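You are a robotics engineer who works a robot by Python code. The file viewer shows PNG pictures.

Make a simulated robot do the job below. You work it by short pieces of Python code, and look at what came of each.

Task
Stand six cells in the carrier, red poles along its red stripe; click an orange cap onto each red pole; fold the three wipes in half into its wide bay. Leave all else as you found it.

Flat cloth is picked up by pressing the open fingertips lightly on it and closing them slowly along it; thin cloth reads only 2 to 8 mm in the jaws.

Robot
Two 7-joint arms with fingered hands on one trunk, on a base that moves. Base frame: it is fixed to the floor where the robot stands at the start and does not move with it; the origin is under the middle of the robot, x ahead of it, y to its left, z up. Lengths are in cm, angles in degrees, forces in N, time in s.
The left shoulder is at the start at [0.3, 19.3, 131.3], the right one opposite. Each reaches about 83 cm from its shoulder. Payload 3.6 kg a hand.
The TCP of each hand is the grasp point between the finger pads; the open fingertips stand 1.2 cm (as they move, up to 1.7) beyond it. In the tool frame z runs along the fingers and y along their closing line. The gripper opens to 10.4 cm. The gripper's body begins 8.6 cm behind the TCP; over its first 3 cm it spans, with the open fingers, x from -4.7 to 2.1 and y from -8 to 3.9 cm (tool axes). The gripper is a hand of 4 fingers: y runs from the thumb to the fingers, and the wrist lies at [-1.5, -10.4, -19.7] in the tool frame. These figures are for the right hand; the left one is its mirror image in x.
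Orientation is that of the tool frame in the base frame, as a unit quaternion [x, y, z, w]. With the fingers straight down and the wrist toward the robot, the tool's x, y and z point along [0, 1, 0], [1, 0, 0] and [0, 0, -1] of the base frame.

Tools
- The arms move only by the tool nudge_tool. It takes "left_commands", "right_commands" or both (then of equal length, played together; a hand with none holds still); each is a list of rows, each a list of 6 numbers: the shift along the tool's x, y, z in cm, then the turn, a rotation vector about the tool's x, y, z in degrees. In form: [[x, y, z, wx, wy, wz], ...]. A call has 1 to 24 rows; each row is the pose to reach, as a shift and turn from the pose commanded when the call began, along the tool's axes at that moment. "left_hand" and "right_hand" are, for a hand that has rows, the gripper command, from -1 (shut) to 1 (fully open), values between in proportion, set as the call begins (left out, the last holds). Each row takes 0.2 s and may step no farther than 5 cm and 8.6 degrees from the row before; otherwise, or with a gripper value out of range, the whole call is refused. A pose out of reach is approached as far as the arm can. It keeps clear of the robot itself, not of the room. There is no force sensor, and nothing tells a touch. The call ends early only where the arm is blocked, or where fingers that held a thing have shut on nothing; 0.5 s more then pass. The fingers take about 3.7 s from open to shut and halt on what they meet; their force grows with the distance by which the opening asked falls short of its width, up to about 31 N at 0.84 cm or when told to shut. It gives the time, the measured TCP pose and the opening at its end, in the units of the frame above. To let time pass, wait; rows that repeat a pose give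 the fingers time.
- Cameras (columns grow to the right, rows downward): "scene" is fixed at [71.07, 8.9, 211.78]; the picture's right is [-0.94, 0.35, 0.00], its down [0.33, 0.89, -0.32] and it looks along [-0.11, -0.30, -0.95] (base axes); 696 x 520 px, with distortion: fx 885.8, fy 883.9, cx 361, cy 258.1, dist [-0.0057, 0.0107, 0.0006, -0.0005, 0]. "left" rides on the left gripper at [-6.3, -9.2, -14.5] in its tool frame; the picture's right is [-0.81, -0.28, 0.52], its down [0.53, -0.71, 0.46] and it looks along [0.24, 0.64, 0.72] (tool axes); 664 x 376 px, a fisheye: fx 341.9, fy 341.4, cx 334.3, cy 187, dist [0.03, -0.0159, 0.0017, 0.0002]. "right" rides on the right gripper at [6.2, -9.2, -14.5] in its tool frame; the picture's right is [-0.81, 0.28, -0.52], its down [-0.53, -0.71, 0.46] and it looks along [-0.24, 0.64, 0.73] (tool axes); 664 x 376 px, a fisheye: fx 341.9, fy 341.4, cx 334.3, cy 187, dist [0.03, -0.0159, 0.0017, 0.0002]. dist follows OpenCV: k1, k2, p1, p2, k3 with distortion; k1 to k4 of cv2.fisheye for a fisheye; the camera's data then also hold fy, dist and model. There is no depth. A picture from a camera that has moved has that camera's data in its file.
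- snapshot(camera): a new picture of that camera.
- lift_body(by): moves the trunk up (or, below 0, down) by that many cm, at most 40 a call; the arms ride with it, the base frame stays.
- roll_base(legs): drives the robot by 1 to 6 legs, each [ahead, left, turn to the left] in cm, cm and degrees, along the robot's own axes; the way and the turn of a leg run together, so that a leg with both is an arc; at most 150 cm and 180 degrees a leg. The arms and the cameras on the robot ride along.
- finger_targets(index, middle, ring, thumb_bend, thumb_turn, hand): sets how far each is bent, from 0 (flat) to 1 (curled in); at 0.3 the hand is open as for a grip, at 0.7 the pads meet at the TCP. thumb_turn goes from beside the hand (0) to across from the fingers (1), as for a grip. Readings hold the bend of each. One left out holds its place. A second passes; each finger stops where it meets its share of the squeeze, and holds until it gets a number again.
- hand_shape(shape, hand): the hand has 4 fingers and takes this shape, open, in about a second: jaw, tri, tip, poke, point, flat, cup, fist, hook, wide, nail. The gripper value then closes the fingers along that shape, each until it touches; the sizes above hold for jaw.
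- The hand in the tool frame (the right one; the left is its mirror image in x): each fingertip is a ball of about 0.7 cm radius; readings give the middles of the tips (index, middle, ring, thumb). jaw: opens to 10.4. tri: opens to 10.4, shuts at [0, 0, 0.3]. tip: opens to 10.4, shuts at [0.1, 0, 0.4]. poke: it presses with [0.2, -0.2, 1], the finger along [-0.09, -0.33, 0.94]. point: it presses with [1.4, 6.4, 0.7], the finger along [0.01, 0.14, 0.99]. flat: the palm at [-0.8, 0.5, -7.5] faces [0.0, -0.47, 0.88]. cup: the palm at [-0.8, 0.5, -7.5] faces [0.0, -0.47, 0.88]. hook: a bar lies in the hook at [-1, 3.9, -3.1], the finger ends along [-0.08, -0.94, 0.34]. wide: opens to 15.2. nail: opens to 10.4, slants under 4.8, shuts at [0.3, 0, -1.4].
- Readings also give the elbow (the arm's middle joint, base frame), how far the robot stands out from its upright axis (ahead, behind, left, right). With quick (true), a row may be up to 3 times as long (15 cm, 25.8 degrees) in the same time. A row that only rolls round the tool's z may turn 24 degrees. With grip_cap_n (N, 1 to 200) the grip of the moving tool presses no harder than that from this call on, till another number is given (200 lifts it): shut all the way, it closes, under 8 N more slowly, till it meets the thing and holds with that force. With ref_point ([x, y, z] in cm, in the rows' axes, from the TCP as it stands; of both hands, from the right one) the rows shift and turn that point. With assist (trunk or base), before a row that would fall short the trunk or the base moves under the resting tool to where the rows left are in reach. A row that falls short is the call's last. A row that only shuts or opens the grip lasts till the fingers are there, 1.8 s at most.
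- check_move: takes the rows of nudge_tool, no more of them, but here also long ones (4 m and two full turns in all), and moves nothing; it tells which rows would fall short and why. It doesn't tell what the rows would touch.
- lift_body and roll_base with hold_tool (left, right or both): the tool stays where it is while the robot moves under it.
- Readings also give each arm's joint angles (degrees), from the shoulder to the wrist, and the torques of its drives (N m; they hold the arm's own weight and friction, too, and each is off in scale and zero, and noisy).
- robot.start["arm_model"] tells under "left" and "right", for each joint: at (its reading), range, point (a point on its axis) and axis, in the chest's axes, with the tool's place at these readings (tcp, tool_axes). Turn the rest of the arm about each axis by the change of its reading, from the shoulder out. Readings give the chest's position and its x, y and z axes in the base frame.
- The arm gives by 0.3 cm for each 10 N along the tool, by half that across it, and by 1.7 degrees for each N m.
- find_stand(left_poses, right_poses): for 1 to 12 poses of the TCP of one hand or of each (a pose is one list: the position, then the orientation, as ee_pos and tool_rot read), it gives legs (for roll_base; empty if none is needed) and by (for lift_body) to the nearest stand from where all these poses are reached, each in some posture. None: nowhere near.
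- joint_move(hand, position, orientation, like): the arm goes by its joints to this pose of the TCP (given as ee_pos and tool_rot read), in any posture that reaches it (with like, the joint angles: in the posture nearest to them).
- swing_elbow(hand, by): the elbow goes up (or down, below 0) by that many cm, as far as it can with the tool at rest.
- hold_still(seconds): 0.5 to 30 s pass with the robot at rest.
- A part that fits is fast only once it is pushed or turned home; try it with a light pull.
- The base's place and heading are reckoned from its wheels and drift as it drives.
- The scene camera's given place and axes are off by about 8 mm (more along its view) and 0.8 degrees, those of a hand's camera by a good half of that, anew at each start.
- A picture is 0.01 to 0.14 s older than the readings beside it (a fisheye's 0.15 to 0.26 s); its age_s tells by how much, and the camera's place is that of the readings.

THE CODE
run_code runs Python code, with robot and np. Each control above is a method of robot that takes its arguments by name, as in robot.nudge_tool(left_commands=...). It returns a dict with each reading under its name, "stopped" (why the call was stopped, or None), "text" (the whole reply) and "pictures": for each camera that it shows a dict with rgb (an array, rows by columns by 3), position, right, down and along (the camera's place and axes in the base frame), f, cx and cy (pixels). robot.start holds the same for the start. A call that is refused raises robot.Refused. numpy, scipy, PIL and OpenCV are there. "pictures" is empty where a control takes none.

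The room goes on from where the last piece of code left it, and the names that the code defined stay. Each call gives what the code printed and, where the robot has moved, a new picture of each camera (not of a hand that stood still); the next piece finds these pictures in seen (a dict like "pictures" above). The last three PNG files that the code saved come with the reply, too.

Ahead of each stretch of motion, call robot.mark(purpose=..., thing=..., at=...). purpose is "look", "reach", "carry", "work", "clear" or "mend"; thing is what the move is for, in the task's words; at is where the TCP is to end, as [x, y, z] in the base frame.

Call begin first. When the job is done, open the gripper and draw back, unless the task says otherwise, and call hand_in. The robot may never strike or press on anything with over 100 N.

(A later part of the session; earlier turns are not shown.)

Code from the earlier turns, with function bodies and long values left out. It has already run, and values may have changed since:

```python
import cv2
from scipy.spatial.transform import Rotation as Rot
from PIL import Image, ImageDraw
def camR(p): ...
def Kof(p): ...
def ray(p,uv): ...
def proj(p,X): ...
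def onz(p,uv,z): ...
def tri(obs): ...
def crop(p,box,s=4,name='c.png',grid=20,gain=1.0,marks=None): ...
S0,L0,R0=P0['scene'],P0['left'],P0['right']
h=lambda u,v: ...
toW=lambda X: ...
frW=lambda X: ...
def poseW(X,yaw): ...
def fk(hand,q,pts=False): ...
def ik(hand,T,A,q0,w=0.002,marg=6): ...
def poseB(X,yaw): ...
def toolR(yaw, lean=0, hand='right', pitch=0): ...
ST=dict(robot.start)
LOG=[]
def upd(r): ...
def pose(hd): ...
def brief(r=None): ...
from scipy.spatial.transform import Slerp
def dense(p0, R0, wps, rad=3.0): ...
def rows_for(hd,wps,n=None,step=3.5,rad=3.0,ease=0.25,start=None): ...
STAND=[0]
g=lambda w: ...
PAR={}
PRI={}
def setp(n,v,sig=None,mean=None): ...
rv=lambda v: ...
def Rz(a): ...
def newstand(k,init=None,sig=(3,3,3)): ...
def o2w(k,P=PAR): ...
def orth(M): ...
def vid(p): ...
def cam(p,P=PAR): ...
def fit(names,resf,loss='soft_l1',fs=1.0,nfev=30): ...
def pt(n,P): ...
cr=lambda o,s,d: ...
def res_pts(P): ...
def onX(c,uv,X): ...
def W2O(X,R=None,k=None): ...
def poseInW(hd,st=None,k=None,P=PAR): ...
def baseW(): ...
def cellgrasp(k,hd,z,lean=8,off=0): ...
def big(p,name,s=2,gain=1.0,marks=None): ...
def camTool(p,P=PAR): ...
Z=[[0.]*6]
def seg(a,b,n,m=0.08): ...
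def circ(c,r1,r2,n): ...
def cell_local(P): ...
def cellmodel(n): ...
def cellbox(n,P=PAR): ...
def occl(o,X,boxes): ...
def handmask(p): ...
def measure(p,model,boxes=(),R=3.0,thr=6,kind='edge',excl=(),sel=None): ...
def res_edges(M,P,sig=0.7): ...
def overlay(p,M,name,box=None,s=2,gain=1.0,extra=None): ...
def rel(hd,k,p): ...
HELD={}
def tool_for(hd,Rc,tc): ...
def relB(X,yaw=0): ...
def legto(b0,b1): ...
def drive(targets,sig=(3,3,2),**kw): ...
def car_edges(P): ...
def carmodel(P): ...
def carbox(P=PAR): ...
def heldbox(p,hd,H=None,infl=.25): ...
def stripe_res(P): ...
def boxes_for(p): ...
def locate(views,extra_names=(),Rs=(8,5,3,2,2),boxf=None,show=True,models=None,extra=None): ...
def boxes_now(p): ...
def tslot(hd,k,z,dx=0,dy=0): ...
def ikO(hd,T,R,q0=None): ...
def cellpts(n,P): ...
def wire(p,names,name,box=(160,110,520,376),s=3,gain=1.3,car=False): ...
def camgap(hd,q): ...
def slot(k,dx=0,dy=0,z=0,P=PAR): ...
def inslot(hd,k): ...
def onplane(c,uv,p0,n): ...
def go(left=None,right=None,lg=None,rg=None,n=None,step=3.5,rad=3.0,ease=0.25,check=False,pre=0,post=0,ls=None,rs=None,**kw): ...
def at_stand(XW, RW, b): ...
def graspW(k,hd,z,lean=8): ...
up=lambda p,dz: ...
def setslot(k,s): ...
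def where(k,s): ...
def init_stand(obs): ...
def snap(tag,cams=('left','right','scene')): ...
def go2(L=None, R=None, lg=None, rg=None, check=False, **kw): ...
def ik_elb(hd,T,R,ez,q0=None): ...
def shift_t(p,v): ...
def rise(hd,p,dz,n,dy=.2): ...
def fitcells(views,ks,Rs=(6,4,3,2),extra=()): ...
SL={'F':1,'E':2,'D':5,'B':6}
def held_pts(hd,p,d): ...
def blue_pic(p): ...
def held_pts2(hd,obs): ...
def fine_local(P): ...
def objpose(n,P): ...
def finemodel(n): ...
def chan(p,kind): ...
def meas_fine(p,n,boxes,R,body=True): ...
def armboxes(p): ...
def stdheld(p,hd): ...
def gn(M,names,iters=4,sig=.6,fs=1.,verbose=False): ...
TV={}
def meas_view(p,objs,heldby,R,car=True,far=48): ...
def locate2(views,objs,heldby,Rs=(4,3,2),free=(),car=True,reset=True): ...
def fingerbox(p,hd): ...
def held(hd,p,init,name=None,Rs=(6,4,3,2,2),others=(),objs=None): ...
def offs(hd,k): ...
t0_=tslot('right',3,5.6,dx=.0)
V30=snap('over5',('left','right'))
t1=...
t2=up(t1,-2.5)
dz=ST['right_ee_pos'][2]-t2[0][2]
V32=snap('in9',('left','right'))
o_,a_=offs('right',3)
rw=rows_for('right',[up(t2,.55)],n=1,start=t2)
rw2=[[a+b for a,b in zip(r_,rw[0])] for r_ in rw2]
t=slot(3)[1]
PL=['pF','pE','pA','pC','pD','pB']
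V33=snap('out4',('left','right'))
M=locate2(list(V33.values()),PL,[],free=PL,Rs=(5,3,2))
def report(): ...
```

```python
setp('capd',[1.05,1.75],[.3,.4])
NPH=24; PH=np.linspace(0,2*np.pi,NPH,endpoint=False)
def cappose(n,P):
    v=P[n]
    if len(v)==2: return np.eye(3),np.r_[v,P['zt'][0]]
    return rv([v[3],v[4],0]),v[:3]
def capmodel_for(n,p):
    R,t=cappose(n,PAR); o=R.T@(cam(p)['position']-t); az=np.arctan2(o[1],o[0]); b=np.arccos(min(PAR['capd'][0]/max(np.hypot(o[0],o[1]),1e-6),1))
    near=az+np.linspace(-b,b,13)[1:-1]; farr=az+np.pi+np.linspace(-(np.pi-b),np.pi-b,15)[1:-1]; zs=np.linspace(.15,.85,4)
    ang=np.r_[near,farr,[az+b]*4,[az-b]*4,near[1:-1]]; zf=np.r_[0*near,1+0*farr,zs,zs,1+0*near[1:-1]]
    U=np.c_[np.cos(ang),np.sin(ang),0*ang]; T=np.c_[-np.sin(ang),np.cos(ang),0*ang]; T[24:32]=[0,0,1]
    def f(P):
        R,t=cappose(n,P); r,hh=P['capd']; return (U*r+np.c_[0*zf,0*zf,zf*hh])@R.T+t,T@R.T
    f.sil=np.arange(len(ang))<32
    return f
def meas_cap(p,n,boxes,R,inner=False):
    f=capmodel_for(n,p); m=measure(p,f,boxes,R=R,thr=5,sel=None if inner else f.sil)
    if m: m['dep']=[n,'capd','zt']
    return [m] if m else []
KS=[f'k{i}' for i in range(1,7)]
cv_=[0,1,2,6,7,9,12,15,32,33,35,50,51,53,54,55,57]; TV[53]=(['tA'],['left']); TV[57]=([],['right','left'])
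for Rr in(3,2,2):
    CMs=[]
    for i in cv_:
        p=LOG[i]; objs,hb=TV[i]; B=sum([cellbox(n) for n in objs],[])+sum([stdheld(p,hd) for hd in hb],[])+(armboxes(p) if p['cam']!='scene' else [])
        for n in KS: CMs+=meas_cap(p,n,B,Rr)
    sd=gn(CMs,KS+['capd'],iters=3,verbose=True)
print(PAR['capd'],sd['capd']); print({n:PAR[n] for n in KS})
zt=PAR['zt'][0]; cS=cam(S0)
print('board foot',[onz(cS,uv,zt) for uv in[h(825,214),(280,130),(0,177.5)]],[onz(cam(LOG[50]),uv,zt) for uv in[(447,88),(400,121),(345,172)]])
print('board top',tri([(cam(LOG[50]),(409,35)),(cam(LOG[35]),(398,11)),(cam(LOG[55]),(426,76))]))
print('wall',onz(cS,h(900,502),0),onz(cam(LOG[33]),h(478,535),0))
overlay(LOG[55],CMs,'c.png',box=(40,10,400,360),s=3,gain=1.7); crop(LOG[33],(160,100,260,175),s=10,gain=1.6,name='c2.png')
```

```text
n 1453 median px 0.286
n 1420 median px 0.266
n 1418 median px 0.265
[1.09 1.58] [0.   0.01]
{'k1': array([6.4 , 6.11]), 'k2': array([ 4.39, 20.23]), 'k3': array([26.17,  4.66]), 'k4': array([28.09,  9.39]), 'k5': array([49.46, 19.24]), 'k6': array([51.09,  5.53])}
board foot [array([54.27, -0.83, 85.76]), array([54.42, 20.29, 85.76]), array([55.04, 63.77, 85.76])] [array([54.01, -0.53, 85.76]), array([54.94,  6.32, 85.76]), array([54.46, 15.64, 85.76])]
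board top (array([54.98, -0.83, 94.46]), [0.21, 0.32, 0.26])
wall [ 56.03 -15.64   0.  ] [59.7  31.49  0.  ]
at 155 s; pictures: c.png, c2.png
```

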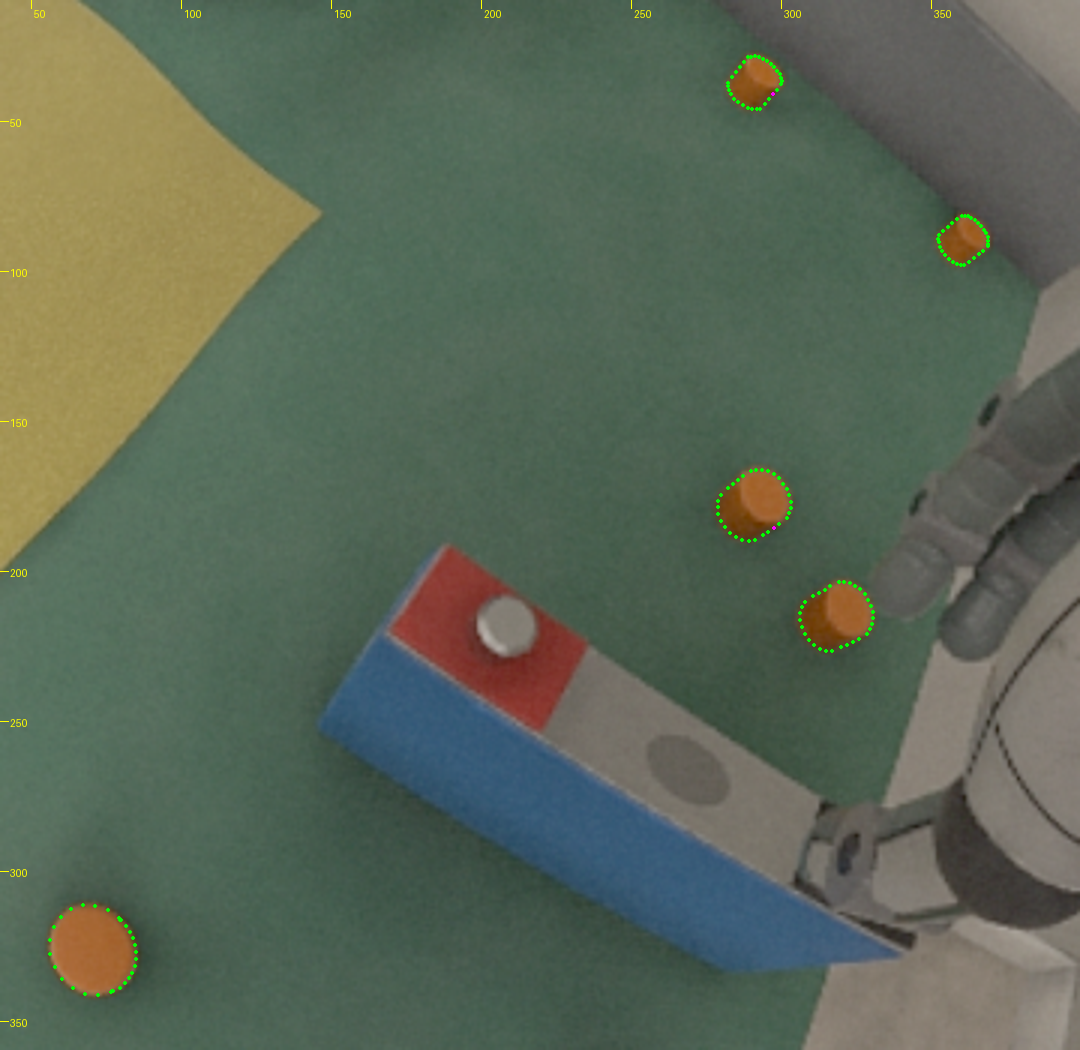

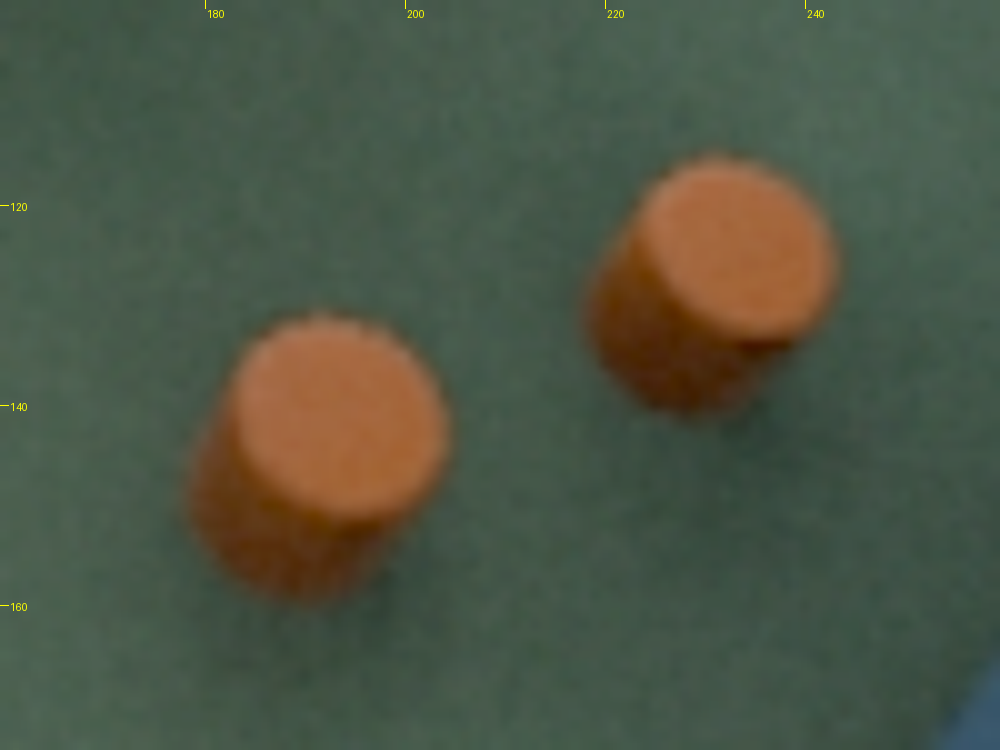

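```python
zt=PAR['zt'][0]
def capW(n,hd,z,yaw=45,lean=0): return np.r_[PAR[n][:2],zt+z],toolR(yaw if hd=='right' else -yaw,lean,hd)
bK=(-34,13,0)
tl=at_stand(*capW('k2','left',11.5),bK); tr=at_stand(*capW('k1','right',11.5),bK)
for hd,t,n in(('left',tl,'k2'),('right',tr,'k1')):
    q_=ikO(hd,*t); q2=ikO(hd,*up(t,-10)); pp=at_stand(np.r_[36.9,86.2 if hd=='left' else 72.5,98],toolR(45 if hd=='right' else -45,0,hd),(-16,79,0)); q3=ikO(hd,*pp)
    print(hd,q_,camgap(hd,q_[0]),q2,camgap(hd,q2[0]),q3,camgap(hd,q3[0]))
pl,pr=pose('left'),pose('right')
midl=(tl[0]*.55+pl[0]*.45,Slerp([0,1],Rot.from_matrix([pl[1],tl[1]]))([.5]).as_matrix()[0]); midl[0][2]=103
midr=(tr[0]*.7+pr[0]*.3,Slerp([0,1],Rot.from_matrix([pr[1],tr[1]]))([.6]).as_matrix()[0]); midr[0][2]=102
a=dict(left=[midl,tl],right=[midr,tr],n=12)
if go(**a,check=True):
    robot.mark(purpose='reach',thing='orange caps',at=[float(x) for x in W2O(capW('k1','right',11.5)[0])])
    go(**a); brief()
```

```text
left (array([ 33.,  37., -41., 120.,  43., -73.,   9.]), np.float64(0.01), array([163.35, -18.77, 109.1 ])) (np.float64(-0.6), np.float64(9.5)) (array([ 22.,  32., -39., 108.,  36., -61.,  -2.]), np.float64(0.0), array([161.62, -14.26, 105.41])) (np.float64(-0.3), np.float64(9.5)) (array([ 53.,  26., -45.,  85.,  53., -67.,  -8.]), np.float64(0.0), array([156.12, -26.21, 112.82])) (np.float64(1.0), np.float64(9.4))
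right (array([ 28.,  26., -29., 116.,  39., -81.,  -3.]), np.float64(0.0), array([ 96.56,  -3.89, 105.56])) (np.float64(1.7), np.float64(9.2)) (array([ 21.,  24., -32., 103.,  35., -65., -11.]), np.float64(0.0), array([ 98.21,  -0.83, 103.74])) (np.float64(1.2), np.float64(9.3)) (array([ 51.,  23., -41.,  84.,  50., -69., -10.]), np.float64(0.0), array([ 96.47, -13.44, 111.82])) (np.float64(1.5), np.float64(9.3))
12 rows: every row is in reach
t 158.2 stopped None base [130.17, 2.41, -101.8] out [47.0, 26.0, 47.0, 45.0] chest [130.64, 4.04, 131.61] trunk [-53.7, -0.1]
  left [129.39, -36.65, 97.39] [0.879, -0.477, 0.0, 0.0] w 2.88 q [43.7, 44.6, -55.2, 120.2, 45.7, -65.1, 17.2] elb [165.6, -21.5, 113.4]
  right [115.1, -35.74, 97.35] [0.958, 0.287, 0.002, 0.0] w 2.76 q [41.4, 40.1, -49.4, 115.6, 46.6, -67.6, 11.1] elb [90.1, -5.8, 111.7]
at 158 s; pictures: scene, right, left
```

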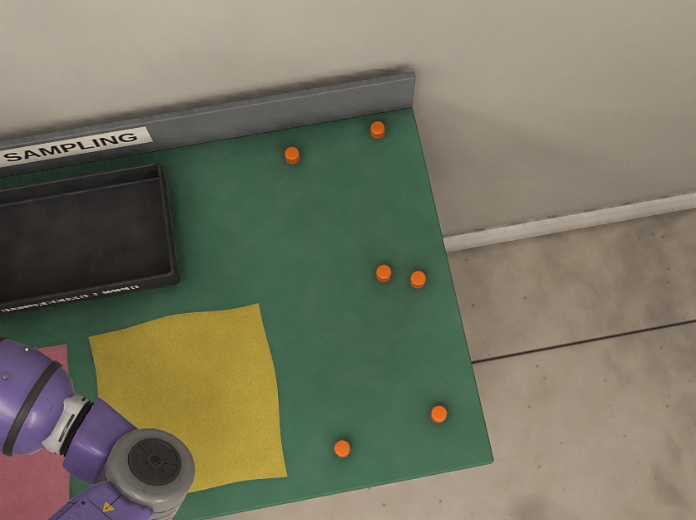

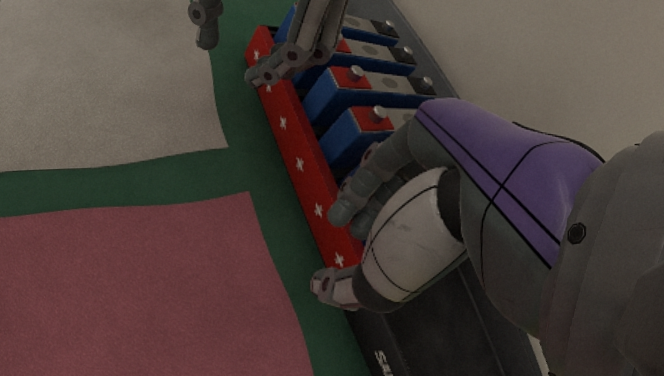

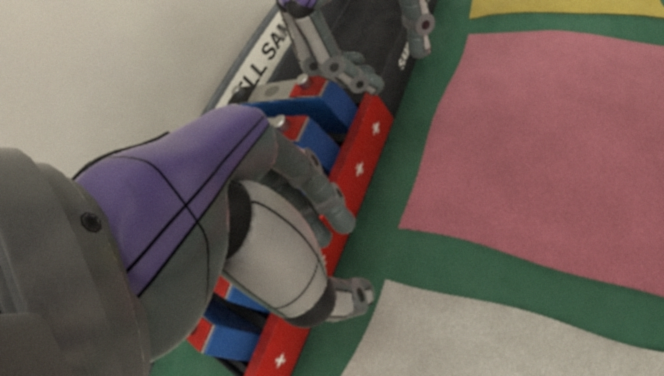

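```python
drive([bK],sig=(2,2,2)); print(baseW())
for hd in('left','right'):
    r=upd(robot.hand_shape(shape='tri',hand=hd)); print(hd,ST['stopped'],ST[hd+'_width'],ST[hd+'_fingertips'],ST[hd+'_bend'])
brief(); V34=snap('standK1')
```

```text
legs [[-20.08, -67.2, 1.05]] stopped None
[-33.49  12.52  -0.55]
left None 9.68 [[-0.92, 5.65, 0.3], [0.84, 5.91, 0.34], [2.51, -0.79, -5.01], [0.05, -5.99, 0.2]] [0.32, 0.3, 0.92, 0.33, 0.97]
right None 9.68 [[0.94, 5.85, 0.2], [-0.88, 5.76, 0.45], [-2.52, -0.65, -4.99], [-0.09, -5.87, 0.2]] [0.31, 0.31, 0.92, 0.33, 0.98]
t 166.4 stopped None base [67.62, 34.84, -101.3] out [47.0, 26.0, 47.0, 45.0] chest [68.09, 36.84, 131.6] trunk [-53.7, -0.1]
  left [67.21, -3.86, 97.39] [0.881, -0.473, 0.0, 0.0] w 10.2 q [43.7, 44.6, -55.2, 120.2, 45.7, -65.1, 17.2] elb [103.3, 11.6, 113.4]
  right [52.92, -3.07, 97.35] [0.957, 0.292, 0.002, 0.0] w 9.68 q [41.4, 40.1, -49.4, 115.6, 46.7, -67.6, 11.1] elb [27.6, 26.7, 111.7]
at 168 s; pictures: scene, right, left
```

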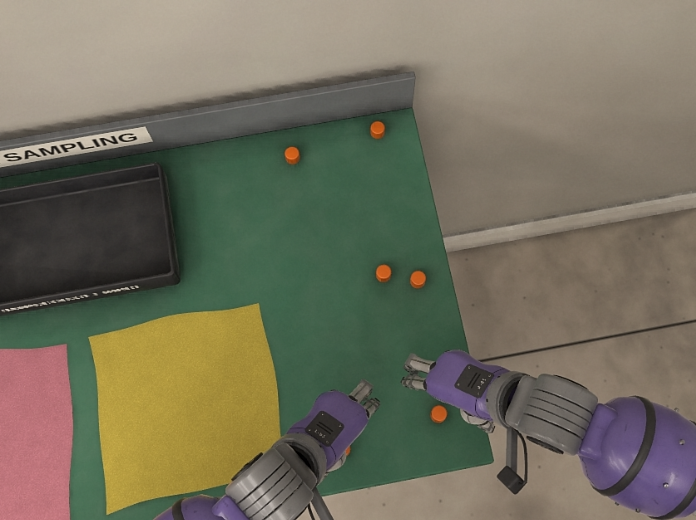

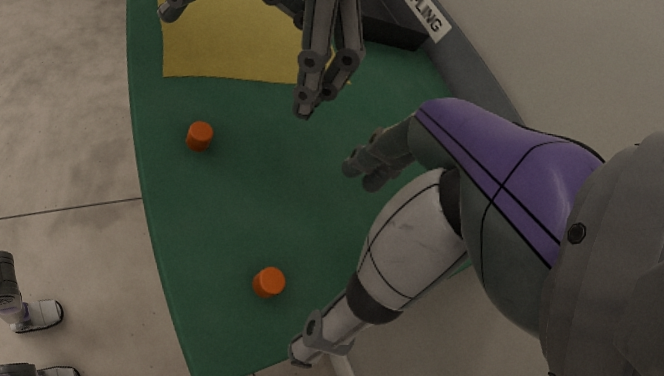

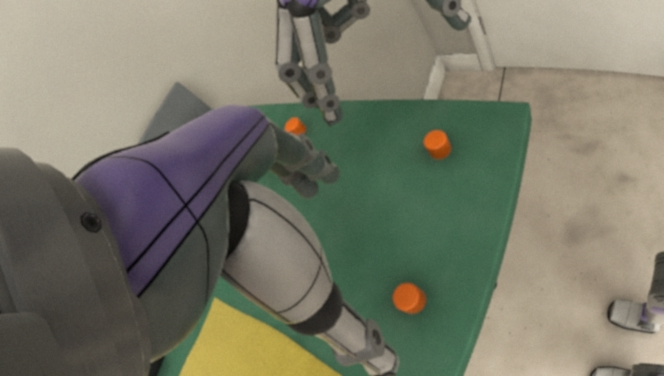

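```python
def handmask(p):
    if 'mask' in p: return p['mask']
    H,W=p['rgb'].shape[:2]; m=np.zeros((H,W),np.uint8)
    if p['cam']!='scene':
        poly=np.array([(664,124),(612,145),(510,116),(450,92),(420,96),(400,125),(410,165),(380,190),(358,240),(350,290),(380,325),(410,315),(468,265),(500,315),(545,345),(545,376),(664,376)],float)
        if p['cam']=='left': poly=np.c_[680-poly[:,0],poly[:,1]+6]; poly[[0,-1],0]=0
        cv2.fillPoly(m,[poly.astype(np.int32)],1)
        ct=camTool(p); tips=np.array(p['st'][p['cam']+'_fingertips']); sx=1 if p['cam']=='right' else -1
        def cap(a,b,r):
            for s in np.linspace(0,1,10):
                X=a+(b-a)*s; u=proj(ct,X); cv2.circle(m,(int(u[0]),int(u[1])),int(r*342/np.linalg.norm(X-ct['position']))+2,1,-1)
        for t in tips[:3]:
            if t[2]<-2: continue
            k=np.array([t[0]+.2*sx,max(t[1]+1.0,3.9),-2.8]); cap(t,k,.85); cap(k,np.array([k[0],3,-7]),1.15)
        t=tips[3]; k=np.array([0,min(t[1]-.5,-3.0),-1.6]); cap(t,k,.85); k2=np.array([0,min(t[1]+.5,-3.7),-4.4]); cap(k,k2,.9); cap(k2,np.array([0,-4,-8]),1.2)
    p['mask']=m; return m
def locate_caps(views,ks,Rs=(4,3,2),free=()):
    k=f's{STAND[0]}'
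    for p in views: PRI[f'v{vid(p)}']=(np.zeros(6),np.array([.04]*3+[.05]*3))
    for Rr in Rs:
        M=sum([meas_cap(p,n,armboxes(p),Rr) for p in views for n in ks],[])
        gn(M,[k]+list(free)+[f'v{vid(p)}' for p in views],iters=4,fs=max(1,Rr/2),verbose=Rr==Rs[-1])
    print('stand',PAR[k],'base',baseW()); return M
PAR['caph'][0]=1.6
init_stand([(V34['right'],dict(k1=(271,280),k2=(202,131))),(V34['left'],dict(k1=(434,139),k2=(406,296),k3=(294,123)))])
M=locate_caps([V34['left'],V34['right']],['k1','k2'])
tl,tr=W2O(*capW('k2','left',4.2)),W2O(*capW('k1','right',4.2)); print(tl[0],tr[0])
robot.mark(purpose='reach',thing='orange caps',at=[float(x) for x in W2O(capW('k1','right',1.3)[0])])
go(left=[tl],right=[tr],n=11,lg=g(3.4),rg=g(3.4),ease=.35); brief(); print(ST['left_fingertips'],ST['right_fingertips'])
V35=snap('hoverK1',('left','right')); M=locate_caps([V34['left'],V34['right'],V35['left'],V35['right']],['k1','k2'],Rs=(3,2))
overlay(V35['left'],M,'left.png',box=(270,130,470,350),s=4); overlay(V35['right'],M,'right.png',box=(210,130,410,350),s=4,gain=1.6)
```

```text
init [-33.42  12.51   0.28]
n 127 median px 0.192
stand [-0.02 -0.49  1.68] base [-33.45  12.79  -0.17]
[67.61 -3.73 89.96] [53.37 -2.97 89.96]
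t 172.2 stopped None base [67.62, 34.84, -101.3] out [46.0, 26.0, 46.0, 44.0] chest [68.09, 36.84, 131.6] trunk [-53.7, -0.1]
  left [67.65, -3.85, 90.12] [0.882, -0.471, 0.001, 0.002] w 3.32 q [36.9, 43.2, -57.9, 112.2, 39.4, -55.1, 14.0] elb [103.0, 13.8, 111.1]
  right [53.32, -3.09, 90.08] [0.957, 0.292, -0.001, 0.003] w 3.64 q [35.4, 37.7, -52.5, 107.5, 40.6, -57.8, 7.6] elb [29.1, 28.2, 109.4]
[[-0.92, 2.42, 0.45], [0.87, 2.46, 0.47], [2.49, -0.67, -5.56], [0.0, -2.42, 0.26]] [[0.84, 2.38, 0.39], [-0.88, 2.39, 0.42], [-2.46, -0.79, -5.51], [-0.03, -2.5, 0.25]]
n 167 median px 0.197
stand [-0.06 -0.51  1.69] base [-33.42  12.75  -0.16]
at 172 s; pictures: scene, right, left, left.png, right.png
```

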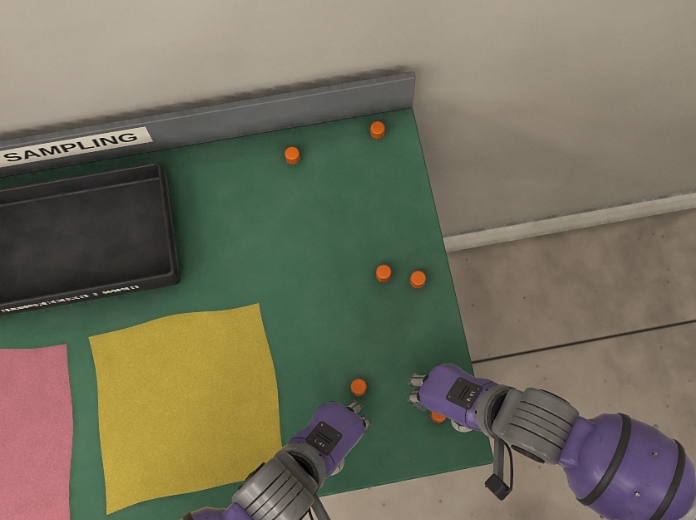

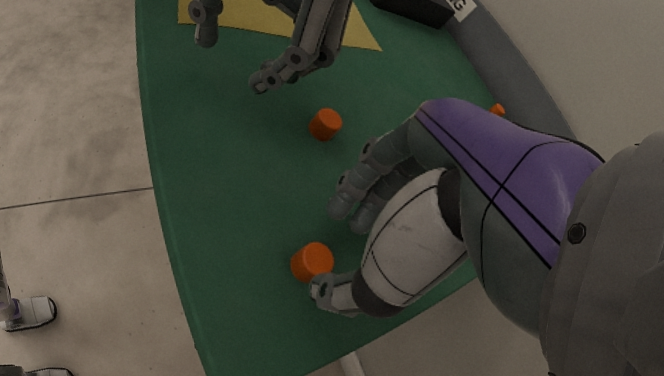

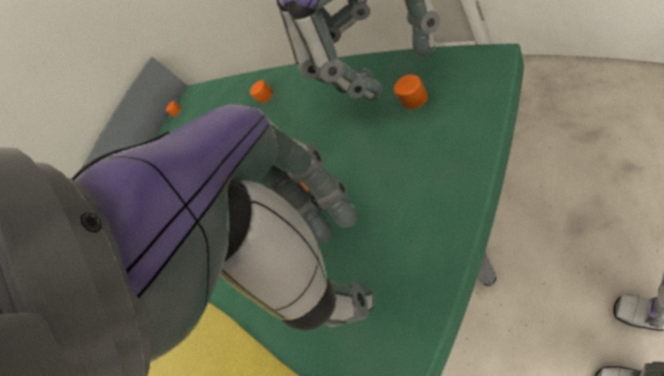

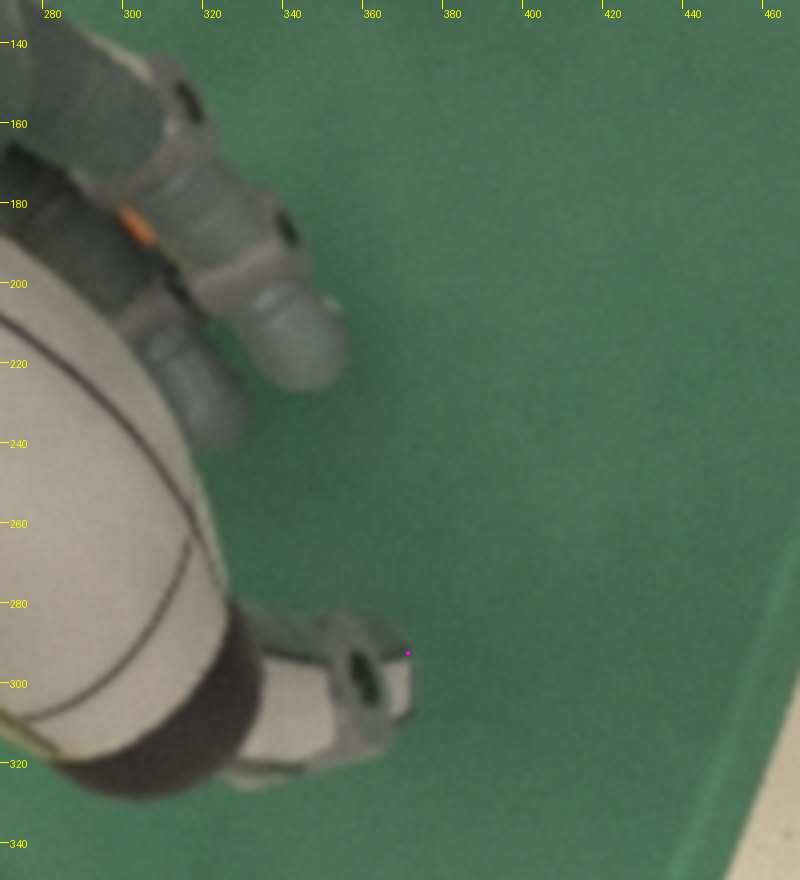

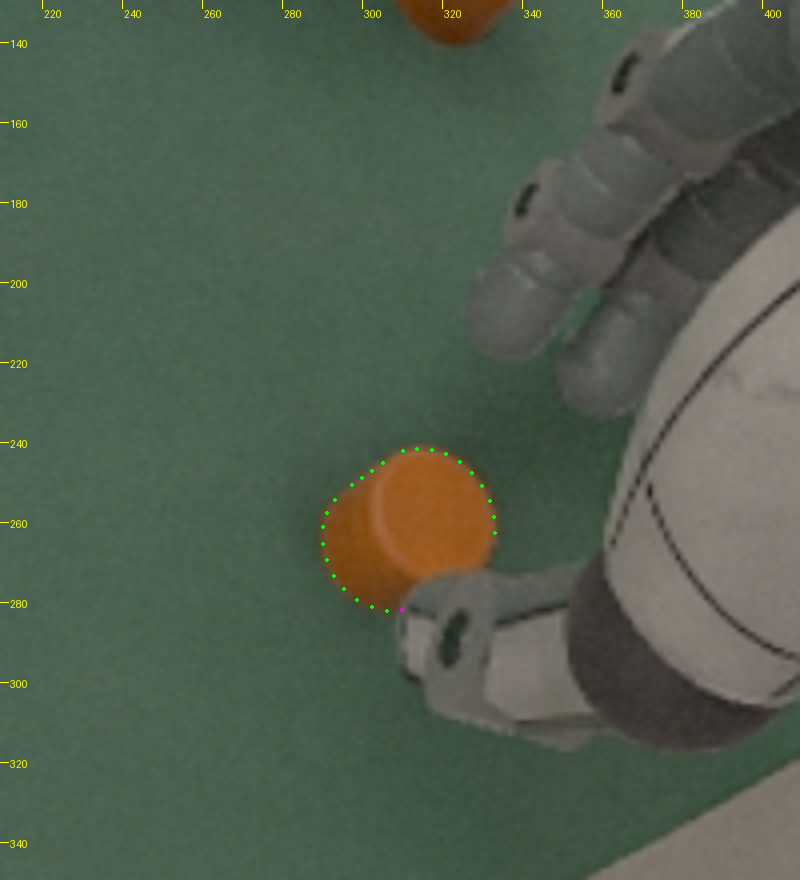

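```python
Sn=snap('k2moved',('scene',))['scene']; cS=cam(Sn)
PAR['k2']=onz(cS,(359,385.5),zt+1.6)[:2]; print(PAR['k2'],onz(cam(V35['right']),(327,119),zt+1.6))
for Rr in(4,2,2):
    M=meas_cap(Sn,'k2',[],Rr)+meas_cap(V35['right'],'k2',armboxes(V35['right']),Rr); gn(M,['k2'],iters=3)
print('k2',PAR['k2'])
d=np.abs(Sn['rgb'].astype(int)-S0['rgb'].astype(int)).sum(2); Image.fromarray(np.clip(d*3,0,255).astype(np.uint8)).resize((1044,780)).save('c.png')
print([poseInW(hd)[0] for hd in('left','right')])
```

```text
[12.32 16.21] [11.91 16.21 87.36]
k2 [12.26 16.31]
[array([ 4.54, 20.26, 90.12]), array([ 6.56,  6.05, 90.08])]
at 172 s; pictures: c.png
```

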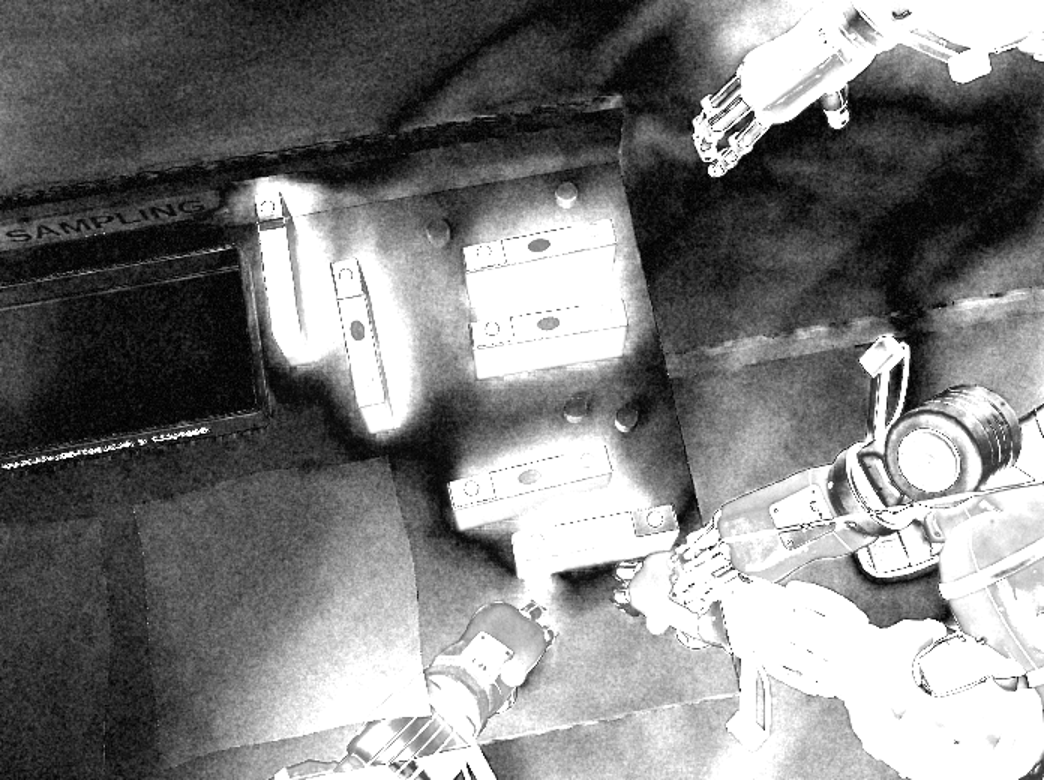

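```python
gl,gr=W2O(*capW('k2','left',1.35)),W2O(*capW('k1','right',1.35))
robot.mark(purpose='reach',thing='orange caps',at=[float(x) for x in gl[0]])
Lr=rows_for('left',[up(gl,2.9),gl],n=8,rad=1,ease=.35); Rr_=rows_for('right',[up(gr,2),gr],n=8,rad=.3,ease=.35)
go2(Lr,Rr_); print(gl[0],gr[0]); brief()
V36=snap('atK1',('left','right'))
def cap_in_tool(hd,n,p):
    T,R=poseInW(hd,p['st'],p['stand']); Rc,t=cappose(n,PAR); return R.T@Rc,R.T@(t-T)
M=[]
for hd,n in(('left','k2'),('right','k1')):
    for Rr in(6,3,2): m=meas_cap(V36[hd],n,[],Rr); gn(m,[n],iters=3)
    M+=m; print(hd,PAR[n],cap_in_tool(hd,n,V36[hd])[1])
overlay(V36['left'],M,'left.png',box=(270,170,420,330),s=5); overlay(V36['right'],M,'right.png',box=(260,160,410,320),s=5,gain=1.6)
```

```text
[ 62.28 -10.66  87.11] [53.4  -2.94 87.11]
t 174.2 stopped None base [67.62, 34.84, -101.3] out [52.0, 26.0, 40.0, 44.0] chest [68.1, 36.86, 131.61] trunk [-53.7, -0.1]
  left [62.26, -10.7, 87.17] [0.882, -0.471, 0.0, 0.0] w 3.32 q [44.6, 29.0, -59.8, 88.9, 43.7, -51.2, 4.5] elb [95.5, 10.2, 109.8]
  right [53.44, -2.89, 87.2] [0.957, 0.292, 0.002, 0.0] w 3.64 q [33.6, 36.4, -53.6, 103.4, 39.5, -54.0, 5.9] elb [29.8, 28.6, 108.6]
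left [12.11 16.34] [-0.1  -0.17  1.41]
right [6.34 6.09] [-0.04 -0.03  1.44]
at 174 s; pictures: scene, right, left, left.png, right.png
```

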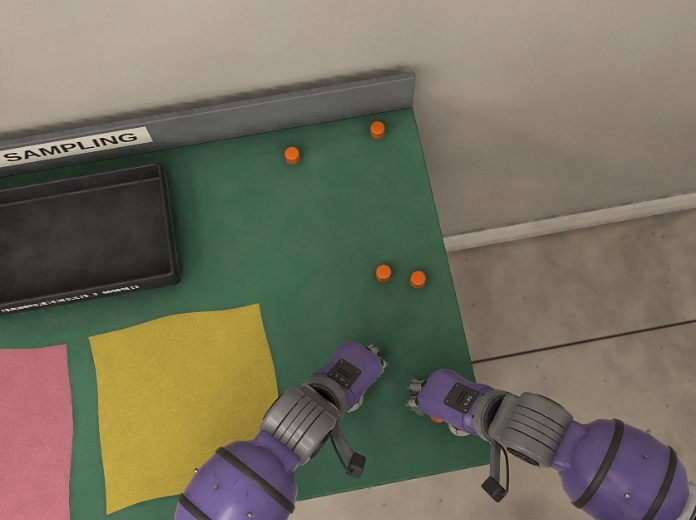

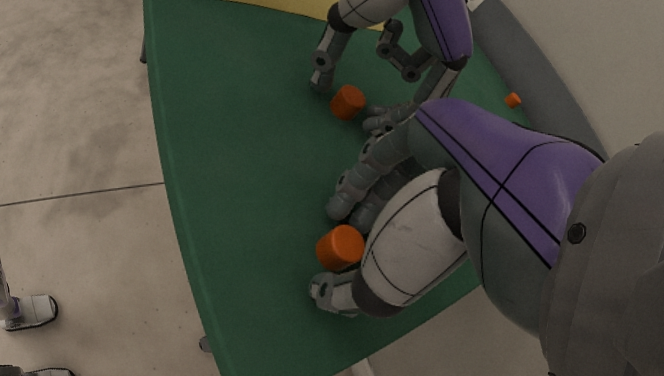

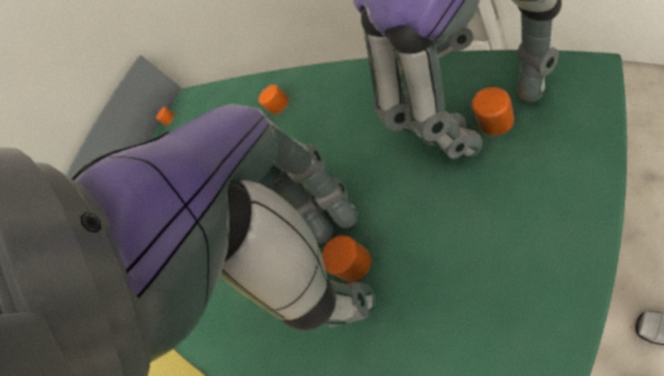

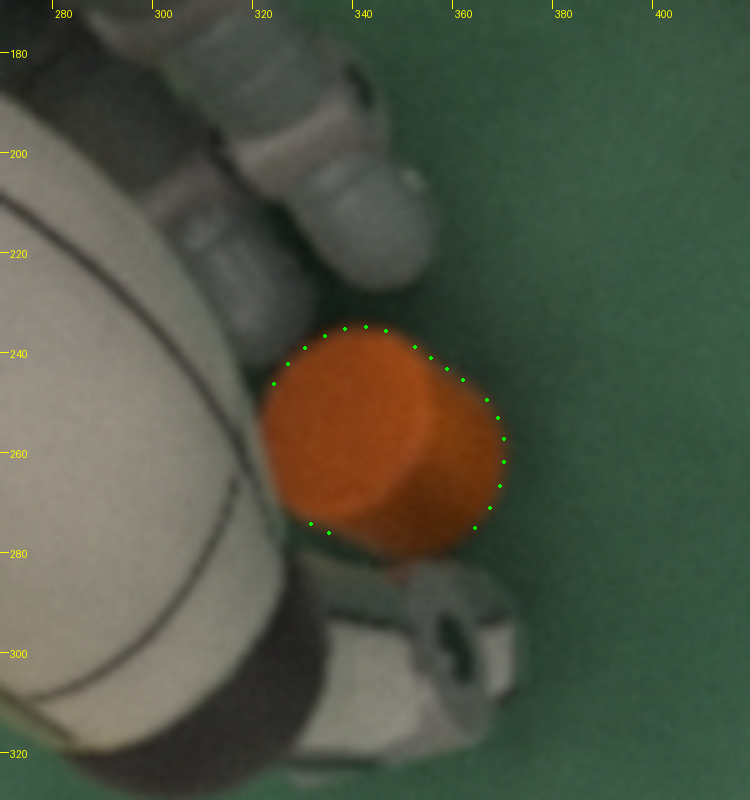

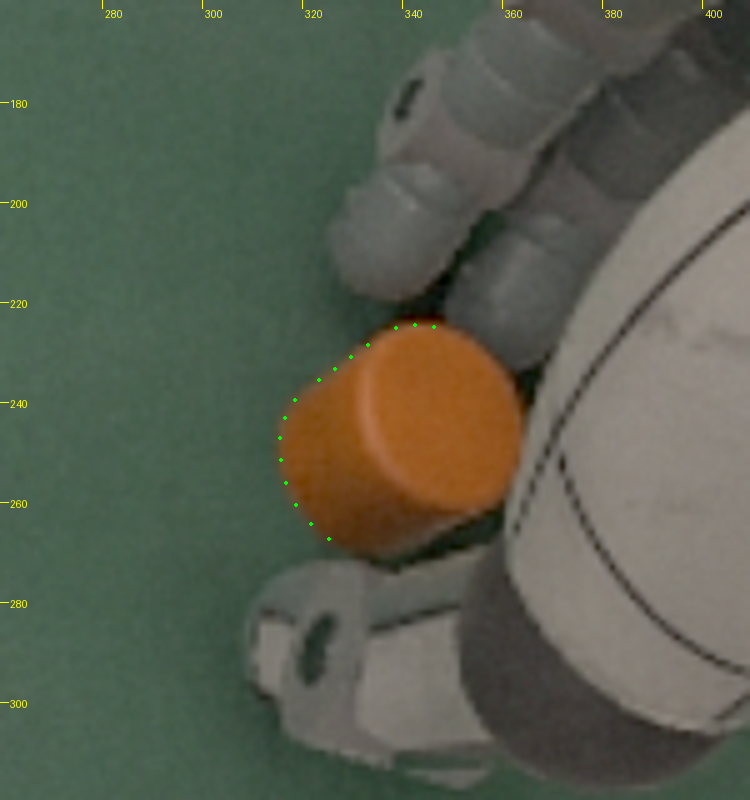

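```python
go2(Z,Z,lg=-1,rg=-1,grip_cap_n=12); brief(); print(ST['left_fingertips'],ST['right_fingertips'])
V37=snap('gripK1',('left','right'))
crop(V37['left'],(280,170,430,330),s=5,name='left.png'); crop(V37['right'],(260,160,410,320),s=5,gain=1.6,name='right.png')
I=Image.new('RGB',(1400,600)); I.paste(crop(V37['left'],(420,60,560,180),s=5,name='c.png'),(0,0)); I.paste(crop(V37['right'],(290,40,430,160),s=5,gain=1.7,name='c.png'),(700,0)); I.save('c.png')
```

```text
t 176.8 stopped None base [67.62, 34.84, -101.3] out [52.0, 26.0, 40.0, 44.0] chest [68.1, 36.86, 131.61] trunk [-53.7, -0.1]
  left [62.25, -10.66, 87.16] [0.882, -0.471, 0.0, 0.0] w 1.12 q [44.5, 29.0, -59.8, 88.9, 43.7, -51.2, 4.6] elb [95.5, 10.2, 109.8]
  right [53.43, -2.9, 87.22] [0.957, 0.292, 0.002, -0.001] w 1.28 q [33.7, 36.4, -53.6, 103.4, 39.5, -54.0, 6.0] elb [29.8, 28.6, 108.6]
[[-0.84, 1.14, 0.44], [0.8, 0.98, 0.31], [2.47, -0.44, -6.63], [0.0, -1.63, 0.3]] [[0.94, 1.19, 0.3], [-0.9, 1.31, 0.44], [-2.53, -0.57, -6.43], [-0.04, -1.56, 0.29]]
at 177 s; pictures: scene, right, left, left.png, right.png, c.png
```

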